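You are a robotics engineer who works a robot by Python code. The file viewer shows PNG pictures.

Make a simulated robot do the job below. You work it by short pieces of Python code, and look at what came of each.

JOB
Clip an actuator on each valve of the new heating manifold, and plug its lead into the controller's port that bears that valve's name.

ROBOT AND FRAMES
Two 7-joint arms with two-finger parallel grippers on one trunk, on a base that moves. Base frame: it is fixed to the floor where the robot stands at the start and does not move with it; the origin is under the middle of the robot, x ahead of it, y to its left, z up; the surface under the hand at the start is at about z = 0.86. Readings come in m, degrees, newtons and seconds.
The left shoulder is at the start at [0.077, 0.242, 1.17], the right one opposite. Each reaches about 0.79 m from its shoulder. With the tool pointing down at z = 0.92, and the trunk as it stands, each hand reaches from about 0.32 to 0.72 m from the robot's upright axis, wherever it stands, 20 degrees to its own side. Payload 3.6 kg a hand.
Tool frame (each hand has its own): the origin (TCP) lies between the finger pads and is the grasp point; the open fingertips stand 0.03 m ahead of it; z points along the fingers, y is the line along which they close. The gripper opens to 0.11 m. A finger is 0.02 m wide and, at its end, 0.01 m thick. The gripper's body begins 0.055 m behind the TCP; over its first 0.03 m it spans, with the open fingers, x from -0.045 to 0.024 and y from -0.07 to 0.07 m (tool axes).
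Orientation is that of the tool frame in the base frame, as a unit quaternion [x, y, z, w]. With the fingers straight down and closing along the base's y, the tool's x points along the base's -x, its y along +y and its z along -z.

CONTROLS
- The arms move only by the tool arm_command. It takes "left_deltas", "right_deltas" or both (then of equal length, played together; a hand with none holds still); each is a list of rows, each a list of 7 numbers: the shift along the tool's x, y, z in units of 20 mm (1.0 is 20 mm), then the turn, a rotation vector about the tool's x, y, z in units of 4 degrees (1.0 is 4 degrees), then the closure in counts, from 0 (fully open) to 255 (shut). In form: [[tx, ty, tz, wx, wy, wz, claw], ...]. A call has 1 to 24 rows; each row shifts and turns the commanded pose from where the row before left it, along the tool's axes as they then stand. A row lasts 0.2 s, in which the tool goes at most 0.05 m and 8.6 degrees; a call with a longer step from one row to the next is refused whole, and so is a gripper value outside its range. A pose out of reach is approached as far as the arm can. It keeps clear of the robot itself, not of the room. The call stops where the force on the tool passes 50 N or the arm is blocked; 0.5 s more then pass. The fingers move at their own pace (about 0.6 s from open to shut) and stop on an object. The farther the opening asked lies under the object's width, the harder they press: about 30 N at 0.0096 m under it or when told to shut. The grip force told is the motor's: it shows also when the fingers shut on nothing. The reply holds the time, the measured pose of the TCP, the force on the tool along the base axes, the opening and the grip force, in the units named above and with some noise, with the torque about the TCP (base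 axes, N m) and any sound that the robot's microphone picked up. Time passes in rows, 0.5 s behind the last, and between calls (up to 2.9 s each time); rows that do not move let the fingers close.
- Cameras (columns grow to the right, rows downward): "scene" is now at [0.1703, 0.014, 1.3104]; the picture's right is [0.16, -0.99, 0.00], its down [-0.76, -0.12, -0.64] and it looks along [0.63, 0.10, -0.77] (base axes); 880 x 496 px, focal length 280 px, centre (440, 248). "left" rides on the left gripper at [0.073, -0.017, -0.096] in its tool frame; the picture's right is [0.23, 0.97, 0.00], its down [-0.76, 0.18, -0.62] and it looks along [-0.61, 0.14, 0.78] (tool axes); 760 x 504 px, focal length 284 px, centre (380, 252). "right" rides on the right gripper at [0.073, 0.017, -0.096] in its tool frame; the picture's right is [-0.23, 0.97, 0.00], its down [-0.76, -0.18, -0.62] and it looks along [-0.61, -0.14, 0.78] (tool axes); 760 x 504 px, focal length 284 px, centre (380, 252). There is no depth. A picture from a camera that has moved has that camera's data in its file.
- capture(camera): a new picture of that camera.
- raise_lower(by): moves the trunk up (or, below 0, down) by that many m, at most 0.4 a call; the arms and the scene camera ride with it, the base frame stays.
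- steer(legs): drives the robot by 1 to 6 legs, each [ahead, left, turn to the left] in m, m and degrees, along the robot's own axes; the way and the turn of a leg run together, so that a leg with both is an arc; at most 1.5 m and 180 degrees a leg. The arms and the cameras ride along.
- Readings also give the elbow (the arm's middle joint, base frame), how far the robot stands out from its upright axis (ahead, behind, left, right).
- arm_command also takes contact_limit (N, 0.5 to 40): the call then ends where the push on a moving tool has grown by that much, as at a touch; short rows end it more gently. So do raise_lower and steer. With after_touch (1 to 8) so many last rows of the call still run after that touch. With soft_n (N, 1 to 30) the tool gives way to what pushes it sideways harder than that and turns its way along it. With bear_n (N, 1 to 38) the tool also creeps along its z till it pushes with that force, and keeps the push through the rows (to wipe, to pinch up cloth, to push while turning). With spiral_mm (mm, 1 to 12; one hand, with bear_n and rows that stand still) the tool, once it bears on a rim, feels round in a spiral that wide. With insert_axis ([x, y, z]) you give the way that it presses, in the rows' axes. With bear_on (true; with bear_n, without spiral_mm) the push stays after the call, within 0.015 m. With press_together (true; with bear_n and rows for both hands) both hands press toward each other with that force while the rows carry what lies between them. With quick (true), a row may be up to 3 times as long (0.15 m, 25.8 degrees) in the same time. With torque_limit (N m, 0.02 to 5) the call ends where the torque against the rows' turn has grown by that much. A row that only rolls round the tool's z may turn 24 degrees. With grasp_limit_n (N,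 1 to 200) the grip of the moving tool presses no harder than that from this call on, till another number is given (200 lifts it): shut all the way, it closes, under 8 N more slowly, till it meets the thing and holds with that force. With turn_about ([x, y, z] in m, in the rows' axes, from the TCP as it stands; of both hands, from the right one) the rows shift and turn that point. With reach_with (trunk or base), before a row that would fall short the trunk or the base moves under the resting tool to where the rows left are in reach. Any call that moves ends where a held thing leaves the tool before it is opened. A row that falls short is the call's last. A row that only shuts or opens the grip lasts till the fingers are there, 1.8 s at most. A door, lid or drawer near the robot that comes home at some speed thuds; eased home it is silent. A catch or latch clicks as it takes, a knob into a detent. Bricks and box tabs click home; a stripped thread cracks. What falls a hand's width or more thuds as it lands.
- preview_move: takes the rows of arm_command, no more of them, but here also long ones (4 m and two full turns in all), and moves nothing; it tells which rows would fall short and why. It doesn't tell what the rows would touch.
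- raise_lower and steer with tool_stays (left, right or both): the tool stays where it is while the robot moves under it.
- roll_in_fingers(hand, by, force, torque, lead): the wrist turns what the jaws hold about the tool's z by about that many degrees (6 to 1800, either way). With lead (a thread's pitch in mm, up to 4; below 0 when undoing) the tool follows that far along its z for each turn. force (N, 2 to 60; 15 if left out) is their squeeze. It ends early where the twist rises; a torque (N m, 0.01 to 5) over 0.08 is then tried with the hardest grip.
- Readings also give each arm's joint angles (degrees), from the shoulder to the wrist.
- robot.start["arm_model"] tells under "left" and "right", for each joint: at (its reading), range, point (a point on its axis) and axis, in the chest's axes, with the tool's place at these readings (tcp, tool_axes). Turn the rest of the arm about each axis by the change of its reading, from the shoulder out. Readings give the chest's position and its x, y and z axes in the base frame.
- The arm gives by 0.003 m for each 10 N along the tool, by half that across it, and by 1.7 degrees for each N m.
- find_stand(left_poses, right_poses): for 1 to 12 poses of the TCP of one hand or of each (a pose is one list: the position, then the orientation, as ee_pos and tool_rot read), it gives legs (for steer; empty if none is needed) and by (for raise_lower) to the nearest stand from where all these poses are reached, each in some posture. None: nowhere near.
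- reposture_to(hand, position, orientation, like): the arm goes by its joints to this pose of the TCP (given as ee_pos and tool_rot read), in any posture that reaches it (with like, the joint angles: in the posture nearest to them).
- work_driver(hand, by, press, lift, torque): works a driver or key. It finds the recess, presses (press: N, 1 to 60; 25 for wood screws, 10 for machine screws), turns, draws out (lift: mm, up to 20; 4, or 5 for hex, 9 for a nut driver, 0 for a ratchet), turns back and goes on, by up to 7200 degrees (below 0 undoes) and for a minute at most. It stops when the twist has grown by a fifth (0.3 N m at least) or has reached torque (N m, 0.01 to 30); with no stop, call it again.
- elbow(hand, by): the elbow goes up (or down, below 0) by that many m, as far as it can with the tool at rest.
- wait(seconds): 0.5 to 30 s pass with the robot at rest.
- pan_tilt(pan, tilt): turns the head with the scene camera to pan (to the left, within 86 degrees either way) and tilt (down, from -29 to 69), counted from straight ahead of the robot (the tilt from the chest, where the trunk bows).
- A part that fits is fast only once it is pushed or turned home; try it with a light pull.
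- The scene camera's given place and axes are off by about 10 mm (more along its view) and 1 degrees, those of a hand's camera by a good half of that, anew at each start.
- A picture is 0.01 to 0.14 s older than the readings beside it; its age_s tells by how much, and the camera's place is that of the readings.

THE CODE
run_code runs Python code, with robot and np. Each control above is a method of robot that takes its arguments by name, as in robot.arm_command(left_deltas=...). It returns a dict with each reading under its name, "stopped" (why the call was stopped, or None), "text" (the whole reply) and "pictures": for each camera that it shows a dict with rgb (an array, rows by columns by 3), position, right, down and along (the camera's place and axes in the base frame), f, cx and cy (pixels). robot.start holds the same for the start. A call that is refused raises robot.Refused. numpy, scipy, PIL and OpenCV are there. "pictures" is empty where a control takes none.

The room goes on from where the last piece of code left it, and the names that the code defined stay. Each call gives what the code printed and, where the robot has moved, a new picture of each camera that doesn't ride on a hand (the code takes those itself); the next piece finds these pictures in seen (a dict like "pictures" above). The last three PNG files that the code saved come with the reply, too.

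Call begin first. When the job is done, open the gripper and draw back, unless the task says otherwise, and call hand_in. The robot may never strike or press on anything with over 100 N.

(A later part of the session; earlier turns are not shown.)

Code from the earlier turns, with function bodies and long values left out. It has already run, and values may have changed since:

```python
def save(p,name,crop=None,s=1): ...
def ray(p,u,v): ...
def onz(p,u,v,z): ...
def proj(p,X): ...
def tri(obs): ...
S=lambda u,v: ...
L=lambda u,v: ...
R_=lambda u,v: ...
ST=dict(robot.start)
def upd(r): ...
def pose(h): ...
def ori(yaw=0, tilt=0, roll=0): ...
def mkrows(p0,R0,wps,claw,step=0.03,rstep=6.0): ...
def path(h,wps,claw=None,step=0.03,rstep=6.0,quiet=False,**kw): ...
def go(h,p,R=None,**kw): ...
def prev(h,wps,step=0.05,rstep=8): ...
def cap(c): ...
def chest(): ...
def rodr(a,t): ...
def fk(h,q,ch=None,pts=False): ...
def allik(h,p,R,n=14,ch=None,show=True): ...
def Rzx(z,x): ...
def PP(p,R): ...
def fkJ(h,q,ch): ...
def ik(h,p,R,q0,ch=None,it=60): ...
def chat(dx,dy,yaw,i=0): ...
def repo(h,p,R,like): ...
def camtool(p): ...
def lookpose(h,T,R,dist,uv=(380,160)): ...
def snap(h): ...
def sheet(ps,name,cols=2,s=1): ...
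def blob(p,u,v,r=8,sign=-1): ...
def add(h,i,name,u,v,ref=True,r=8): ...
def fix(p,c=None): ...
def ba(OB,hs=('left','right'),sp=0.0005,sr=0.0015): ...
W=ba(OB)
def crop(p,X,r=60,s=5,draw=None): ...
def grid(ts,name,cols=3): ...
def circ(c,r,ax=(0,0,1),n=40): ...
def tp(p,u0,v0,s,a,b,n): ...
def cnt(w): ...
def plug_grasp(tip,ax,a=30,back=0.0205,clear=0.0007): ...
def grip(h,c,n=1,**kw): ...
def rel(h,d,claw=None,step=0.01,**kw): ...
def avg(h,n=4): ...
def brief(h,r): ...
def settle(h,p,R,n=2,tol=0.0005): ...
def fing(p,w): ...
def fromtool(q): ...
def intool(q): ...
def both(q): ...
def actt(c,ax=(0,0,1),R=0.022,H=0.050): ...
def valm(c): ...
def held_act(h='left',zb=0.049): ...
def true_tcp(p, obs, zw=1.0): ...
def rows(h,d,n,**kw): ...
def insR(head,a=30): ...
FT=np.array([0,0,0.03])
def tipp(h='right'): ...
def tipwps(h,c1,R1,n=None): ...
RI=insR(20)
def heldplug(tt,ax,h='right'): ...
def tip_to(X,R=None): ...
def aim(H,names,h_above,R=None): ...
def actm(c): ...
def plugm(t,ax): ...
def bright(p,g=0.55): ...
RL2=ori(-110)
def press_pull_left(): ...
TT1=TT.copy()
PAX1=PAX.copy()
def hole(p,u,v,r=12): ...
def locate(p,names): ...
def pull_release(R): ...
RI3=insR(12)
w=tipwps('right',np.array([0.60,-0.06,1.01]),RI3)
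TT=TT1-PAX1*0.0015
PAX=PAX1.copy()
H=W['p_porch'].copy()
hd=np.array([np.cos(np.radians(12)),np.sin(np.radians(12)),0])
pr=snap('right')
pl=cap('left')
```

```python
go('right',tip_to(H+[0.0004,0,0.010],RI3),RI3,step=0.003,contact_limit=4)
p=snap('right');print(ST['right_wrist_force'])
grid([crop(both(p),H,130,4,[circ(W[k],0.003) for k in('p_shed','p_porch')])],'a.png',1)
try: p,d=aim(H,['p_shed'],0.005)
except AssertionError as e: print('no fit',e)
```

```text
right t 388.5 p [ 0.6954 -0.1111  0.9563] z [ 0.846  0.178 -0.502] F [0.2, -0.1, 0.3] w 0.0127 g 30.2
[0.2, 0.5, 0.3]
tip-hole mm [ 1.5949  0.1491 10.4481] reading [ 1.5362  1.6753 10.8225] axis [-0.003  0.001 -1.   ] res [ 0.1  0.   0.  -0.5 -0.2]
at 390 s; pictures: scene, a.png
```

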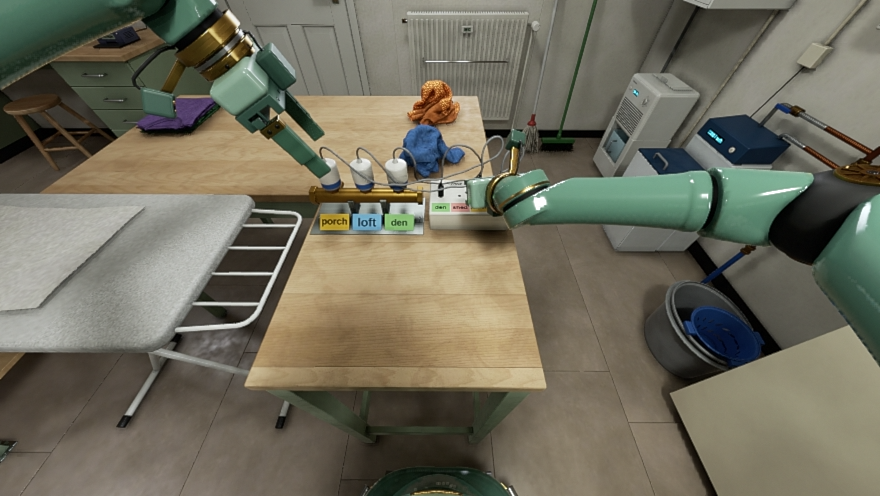

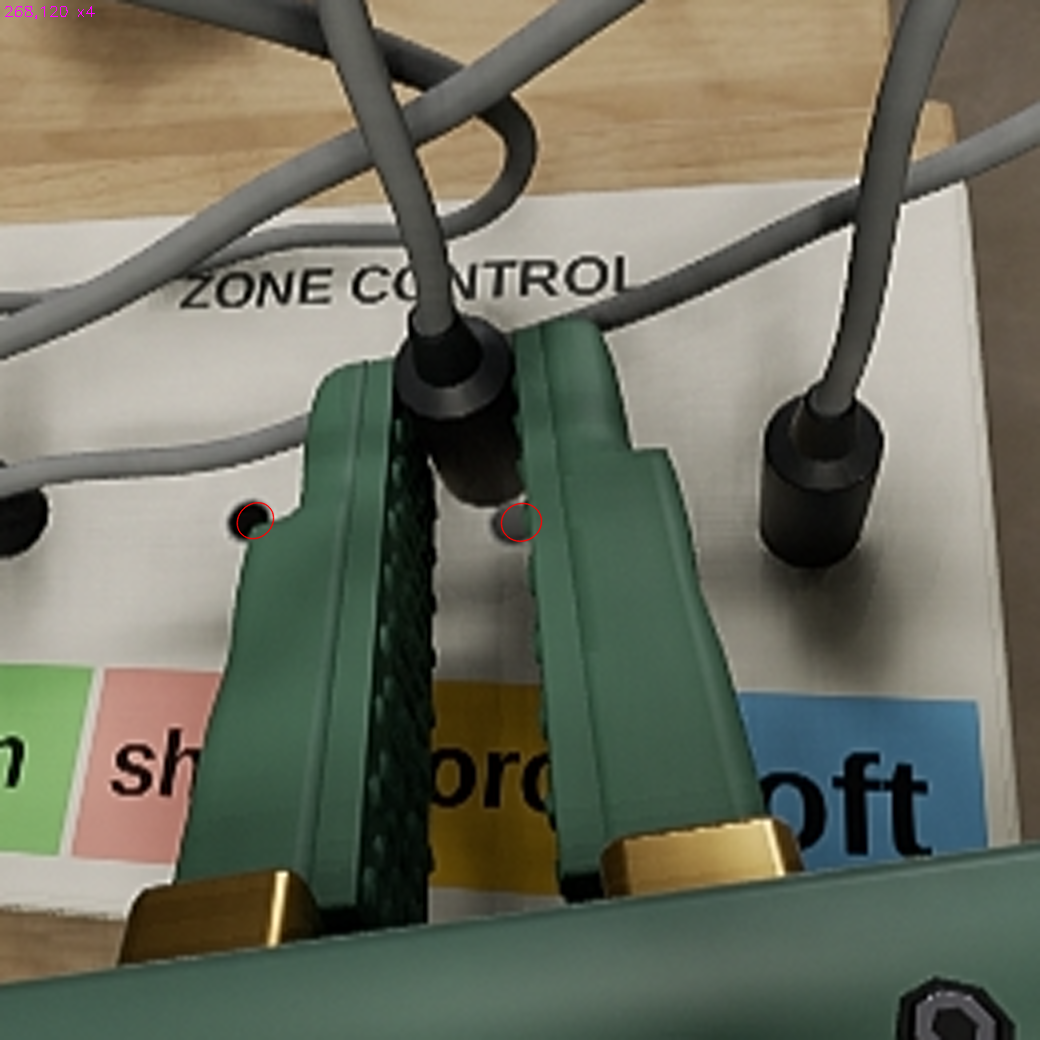

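```python
rows('right',-0.03*hd,6)
s1=snap('right')
rows('right',-0.04*hd,5)
s2=snap('right')
grid([crop(both(q),H+[0,0,0.015],90,4,[[H],[H+[0,0,0.01]],[H+[0,0,0.02]],[H+[0,0,0.03]],[H+[0,0,0.04]]]) for q in(s1,s2)],'a.png',2)
```

```text
right t 391.2 p [ 0.6656 -0.1184  0.956 ] z [ 0.846  0.176 -0.503] F [-0.9, 0.4, 0.6] w 0.0127 g 30.5
right t 393.2 p [ 0.6278 -0.1261  0.9561] z [ 0.846  0.178 -0.502] F [1.1, 0.2, -0.7] w 0.0127 g 29.5
at 394 s; pictures: scene, a.png
```

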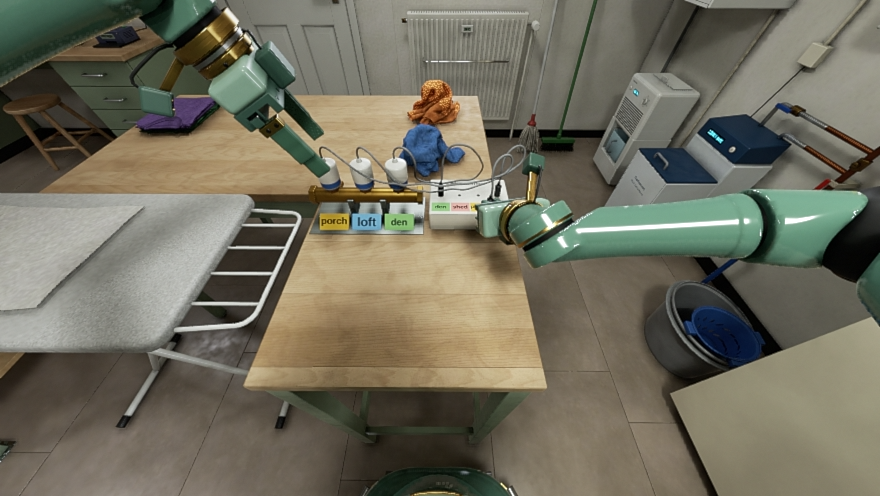

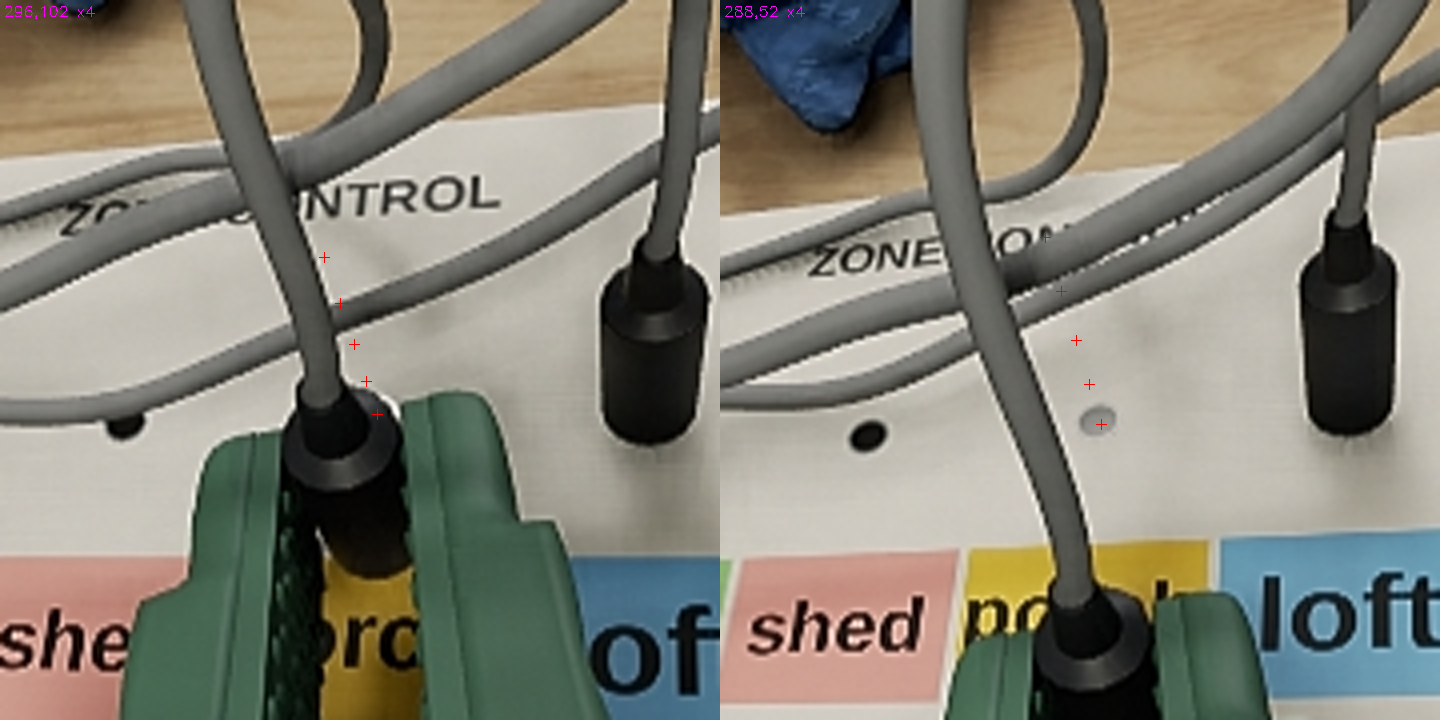

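```python
rows('right',0.04*hd+[0,0,-0.004],5)
rows('right',0.0288*hd,10,contact_limit=4)
p=snap('right');print(ST['right_wrist_force'])
p,d=aim(H,['p_shed'],0.005)
grid([crop(both(p),H,90,5,[circ(W[k],0.003) for k in('p_shed','p_porch')])],'a.png',1)
```

```text
right t 395.1 p [ 0.665  -0.1173  0.9519] z [ 0.846  0.178 -0.502] F [0.7, -0.3, 0.1] w 0.0127 g 30.6
right t 397.6 p [ 0.6936 -0.1116  0.9517] z [ 0.846  0.176 -0.503] F [-1.1, -0.4, 0.6] w 0.0127 g 30.1
[0.5, -0.1, 1.3]
tip-hole mm [-0.1327 -0.2575  6.0417] reading [0.0362 1.0753 6.0225] axis [-0.003  0.001 -1.   ] res [ 0.  -0.   0.2 -0.3 -0.1]
at 399 s; pictures: scene, a.png
```

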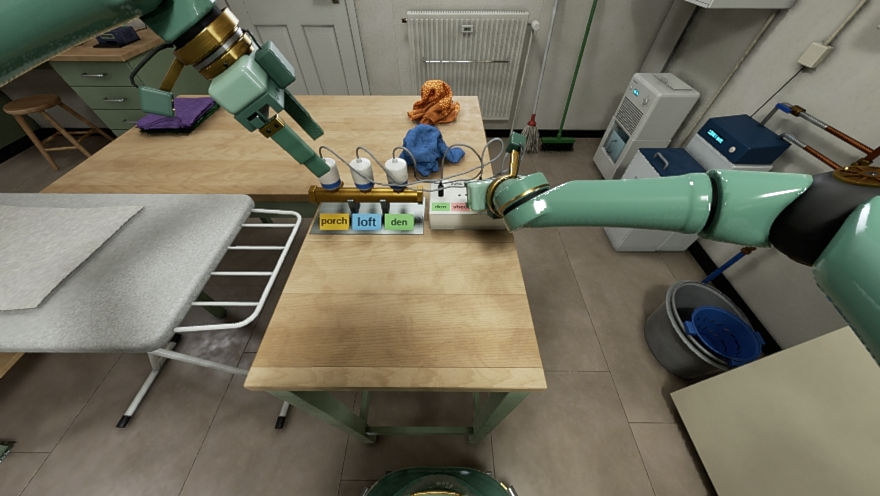

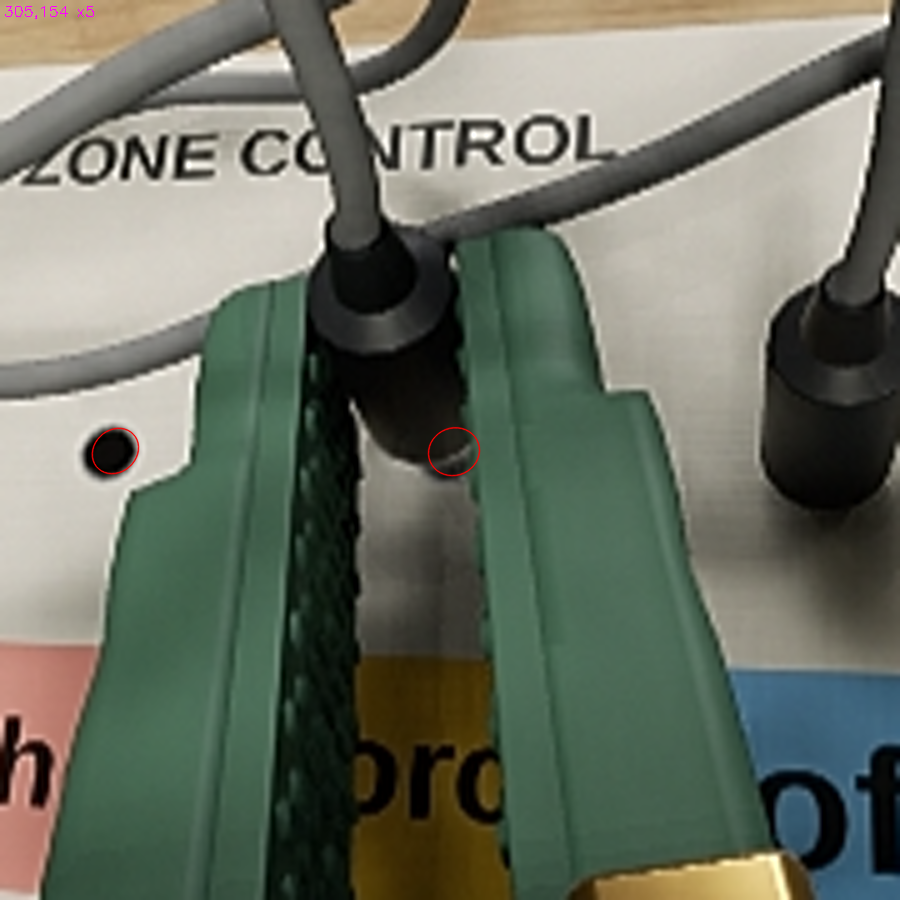

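```python
rows('right',[d[0]+0.0004,d[1],0],1)
rows('right',[0,0,-0.014],21,contact_limit=5)
p,d=aim(H,['p_shed'],0.005)
print(ST['right_wrist_force'],ST['right_torque'])
grid([crop(intool(bright(p,0.7)),FT,60,6,plugm(TT,PAX))],'a.png',1)
```

```text
right t 399.2 p [ 0.6936 -0.1122  0.9521] z [ 0.846  0.178 -0.502] F [0.5, 0.1, 0.0] w 0.0127 g 29.6
right t 403.1 p [ 0.6926 -0.1129  0.9454] z [ 0.85   0.178 -0.496] F [-1.0, -0.4, 2.2] w 0.0127 g 29.8
    stopped in row 17 (right hand): the force on the tool changed by as much as was asked; the commanded pose now lies on the row's line, as far along as the tool got
tip-hole mm [ 0.0127 -0.0253 -1.3476] reading [-0.58   -0.1353  0.0244] axis [-0.003  0.001 -1.   ] res [-0.   0.  -0.1  0.1 -0. ]
[0.0, -1.3, 2.2] [0.02, -0.03, 0.05]
at 404 s; pictures: scene, a.png
```

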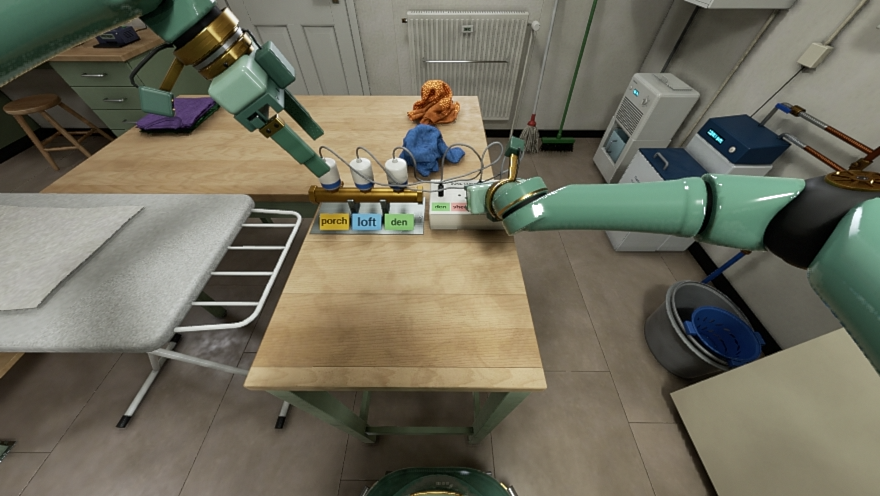

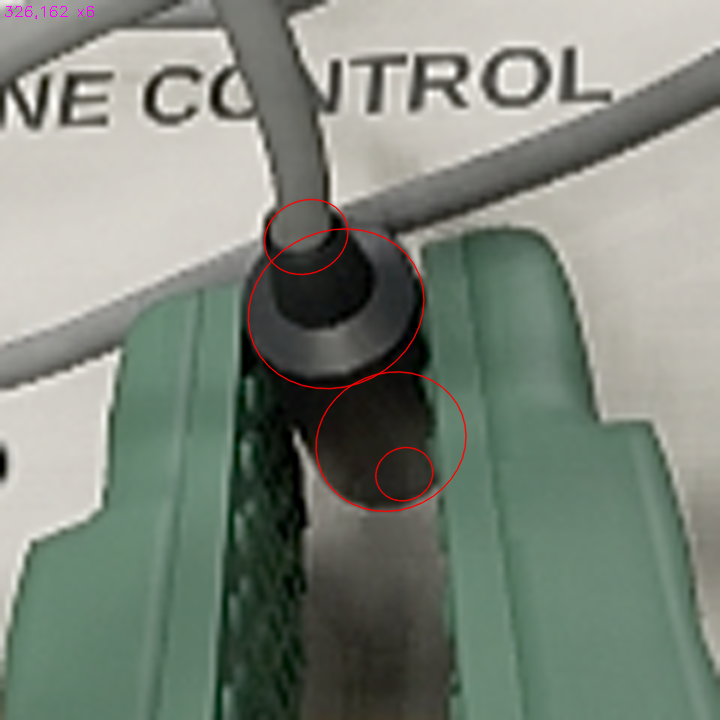

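```python
rows('right',[0,-0.0003,0],1)
rows('right',[0,0,-0.0125],21,contact_limit=13)
p,d=aim(H,['p_shed'],0.005)
print(ST['right_wrist_force'],ST['right_torque'])
grid([crop(intool(bright(p,0.7)),FT,60,6,plugm(TT,PAX))],'a.png',1)
```

```text
right t 403.9 p [ 0.6929 -0.1129  0.9456] z [ 0.846  0.181 -0.502] F [-0.1, 0.1, 3.1] w 0.0127 g 29.8
right t 408.3 p [ 0.6933 -0.1126  0.9378] z [ 0.853  0.179 -0.491] F [-1.6, -1.7, 10.4] w 0.0127 g 29.7
    heard: snap
tip-hole mm [ 0.0702 -0.1019 -8.1243] reading [ 0.3016  0.2213 -7.455 ] axis [ 0.01   0.002 -1.   ] res [ 0.   0.  -0.1 -0.1 -0.1]
[-0.6, -0.3, 11.2] [0.06, -0.24, -0.01]
at 409 s; pictures: scene, a.png
```

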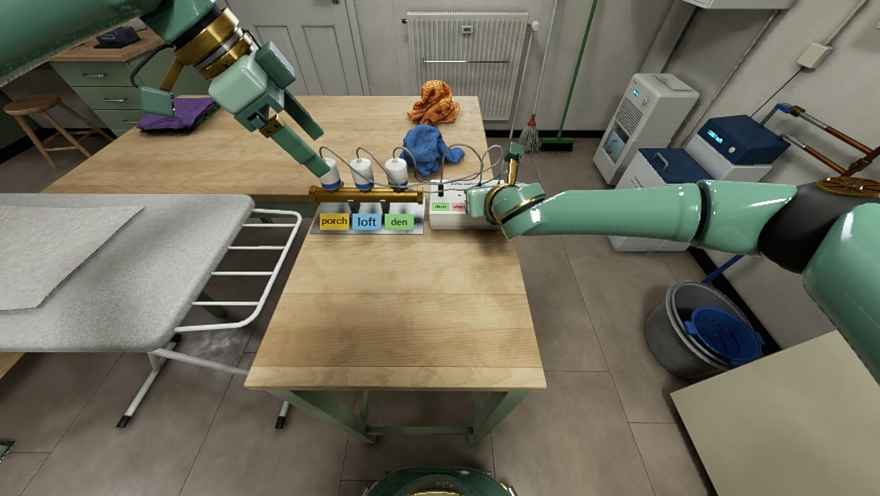

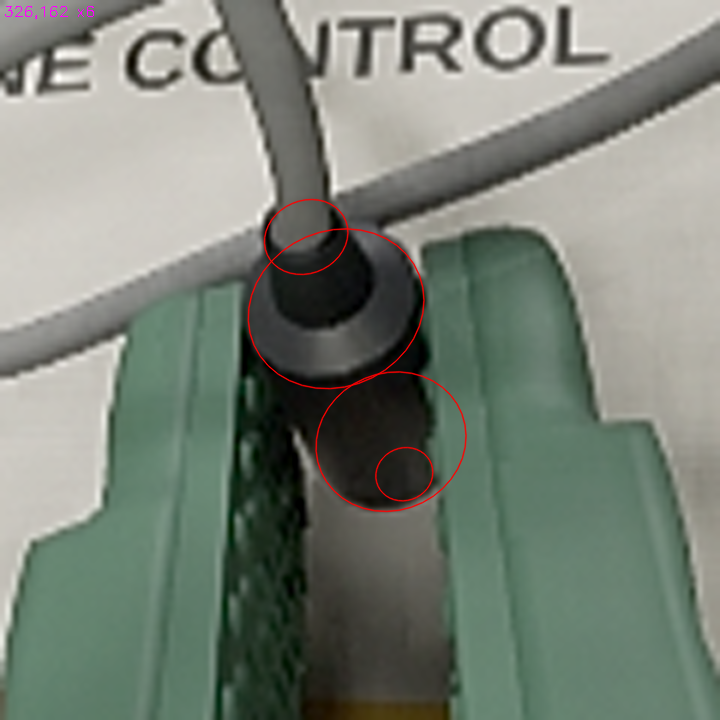

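```python
pull_release(RI3)
pr=snap('right');pl=cap('left')
save(pr,'b.png',None,1.5)
grid([crop(both(pr),W[k]+[0,0,0.015],40,6,plugm(W[k]-[0,0,0.0078],[0,0,-1])) for k in('p_den','p_porch','p_loft')],'a.png',3)
```

```text
right t 410.2 p [ 0.6937 -0.1125  0.9381] z [ 0.846  0.181 -0.502] F [-1.0, 0.0, -0.6] w 0.0126 g 30.0
   [ 0.6938 -0.1125  0.9382] [-2.3, -0.7, -2.2]
right t 411.5 p [ 0.6938 -0.1125  0.9382] z [ 0.845  0.179 -0.505] F [-2.1, 0.5, -2.0] w 0.0127 g 29.6
   [ 0.6938 -0.1125  0.9382] [-2.2, 0.0, -1.8]
right t 412.9 p [ 0.6933 -0.1128  0.9376] z [ 0.843  0.178 -0.509] F [-0.4, 0.2, -5.9] w 0.0127 g 29.5
   [ 0.6934 -0.1128  0.9377] [-0.4, 0.4, -6.8]
right t 414.2 p [ 0.6933 -0.1127  0.9377] z [ 0.842  0.177 -0.51 ] F [-1.3, -2.2, -6.4] w 0.0127 g 30.1
right t 416.2 p [ 0.6929 -0.1125  0.9381] z [ 0.842  0.174 -0.51 ] F [0.3, -0.1, 0.3] w 0.0264 g 0.1
right t 417.8 p [ 0.6675 -0.1172  0.9525] z [ 0.847  0.175 -0.503] F [0.3, -0.8, -0.5] w 0.0264 g 0.0
right t 419.3 p [ 0.6253 -0.1276  0.9778] z [ 0.847  0.173 -0.503] F [0.2, 0.1, -0.6] w 0.0264 g 0.0
at 420 s; pictures: scene, b.png, a.png
```

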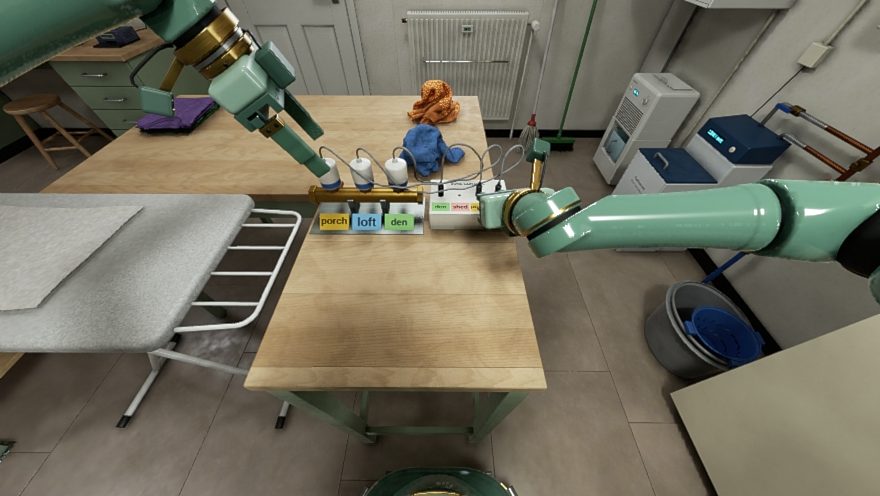

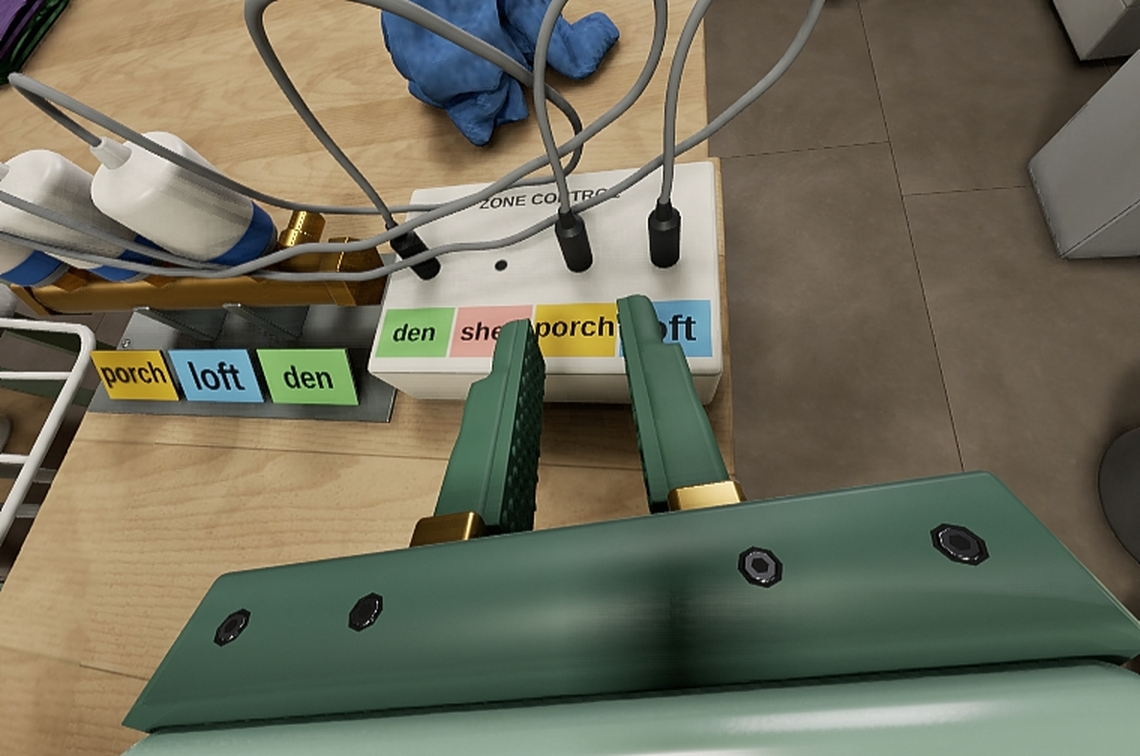

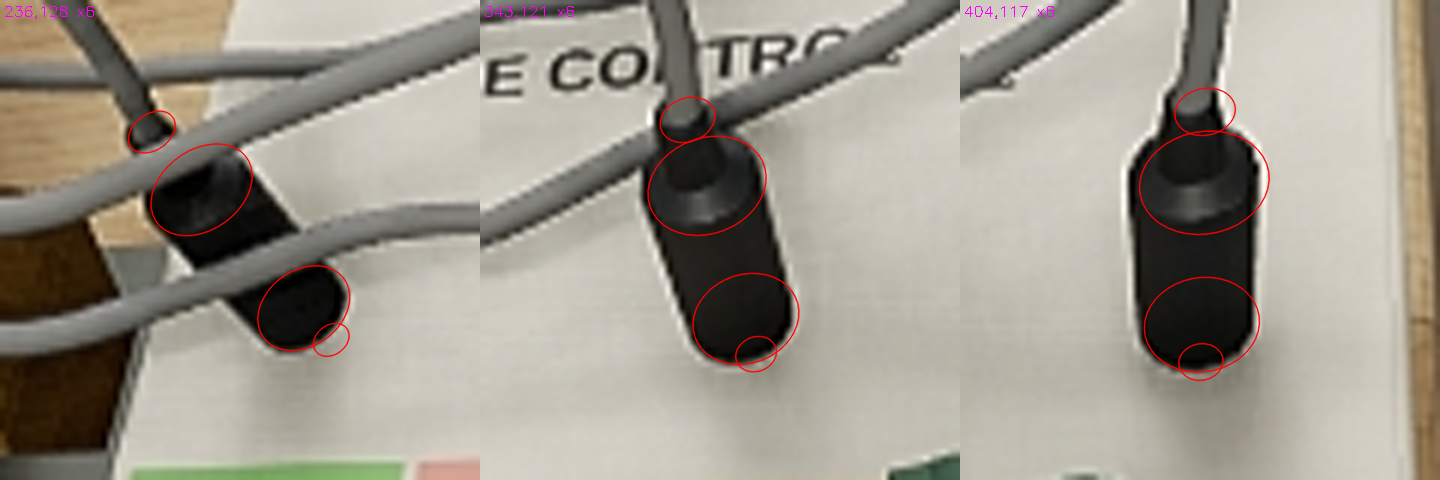

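```python
go('left',[0.50,0.27,1.16],ori(-60,0),claw=0,step=0.02)
Rv=insR(12,15)
wp=[([0.59,-0.07,0.99],RI3),([0.58,0.0,0.99],Rv)]
prev('right',wp)
path('right',wp,claw=0,step=0.015)
pr=snap('right');save(pr,'a.png',(130,0,680,260),2.6)
path('right',[([0.57,-0.16,1.06],RI),([0.56,-0.27,1.13],ori(90,-20))],step=0.02)
upd(robot.wait(seconds=3))
ps=cap('scene');save(ps,'b.png',(290,110,550,250),5)
print(ST['left_width'],ST['right_width'],ST['left_wrist_force'],ST['right_wrist_force'])
```

```text
left t 421.9 p [0.5011 0.2714 1.1592] z [ 0.003 -0.002 -1.   ] F [0.4, 0.1, -1.0] w 0.1096 g 0.2
every row is in reach
right t 424.4 p [0.5797 0.0005 0.9913] z [ 0.944  0.207 -0.257] F [-0.8, 0.4, 0.2] w 0.1095 g 0.0
right t 432.1 p [ 0.5609 -0.2697  1.1274] z [-0.003  0.343 -0.94 ] F [-1.1, 0.2, 0.3] w 0.1095 g 0.1
0.1096 0.1095 [0.4, -1.5, 0.5] [0.0, 0.4, -0.2]
at 435 s; pictures: scene, a.png, b.png
```

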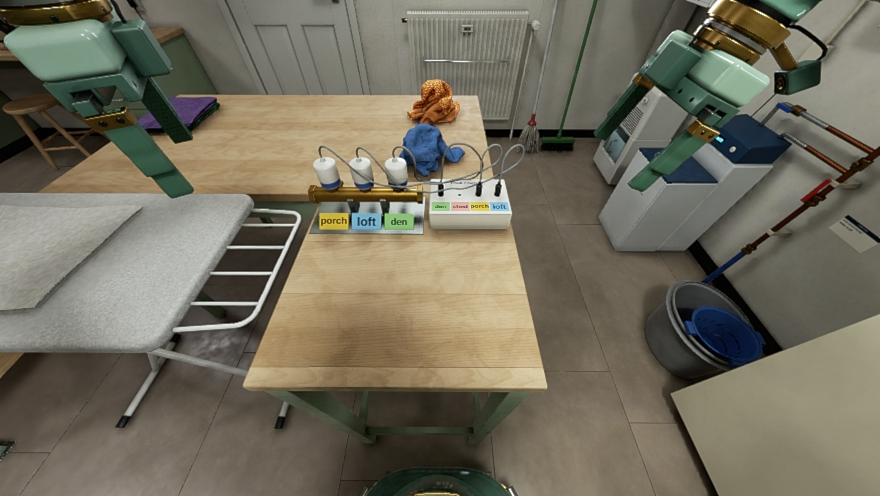

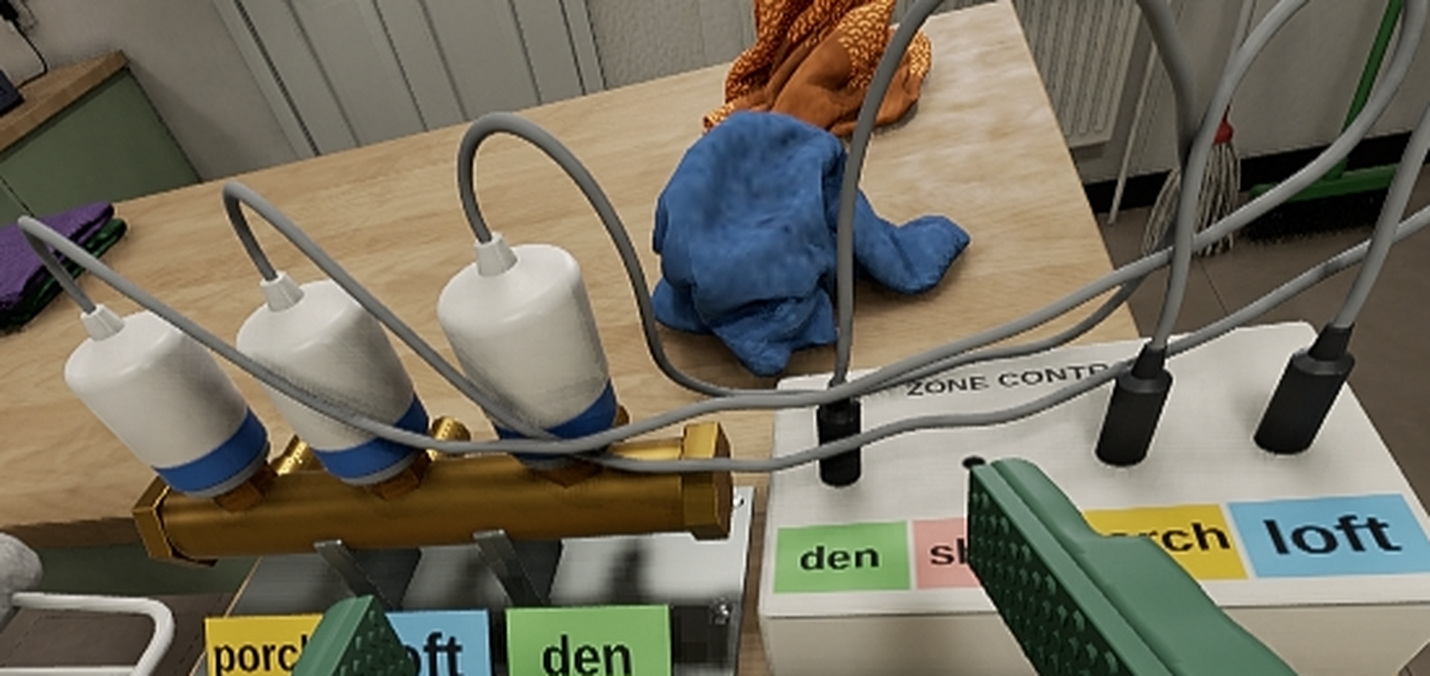

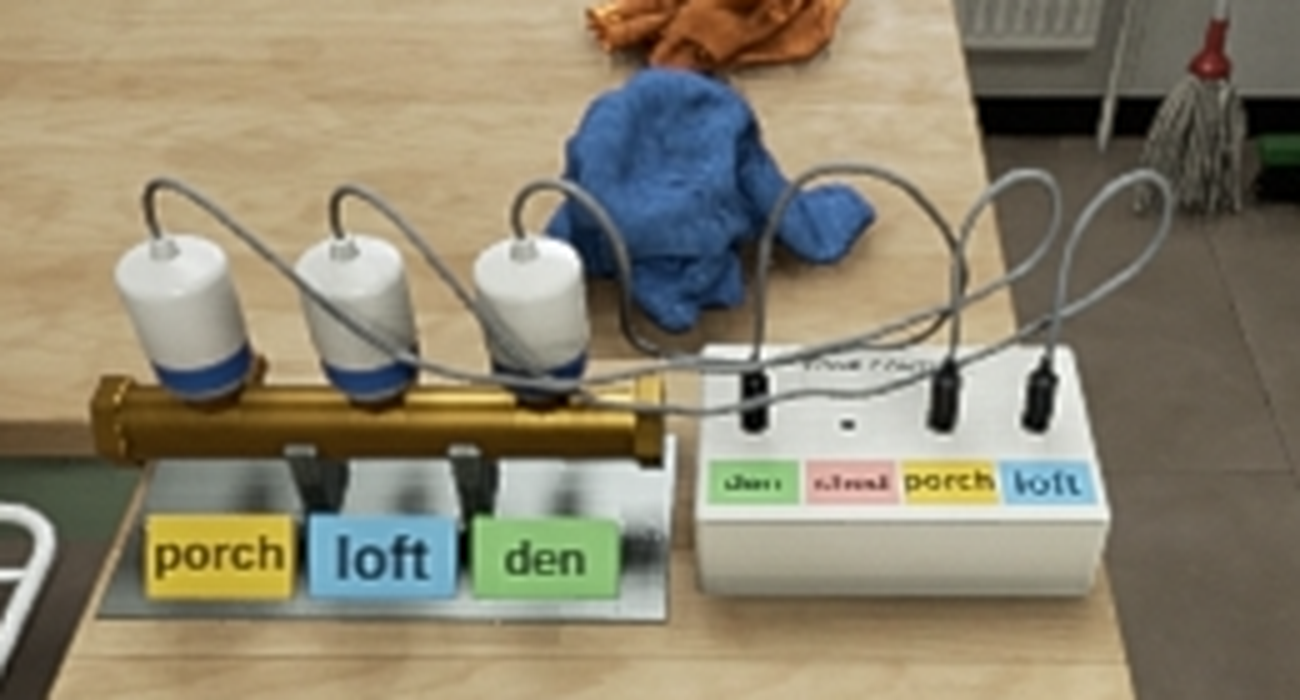

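Request:
hand_in()

```text
Handed in.
```

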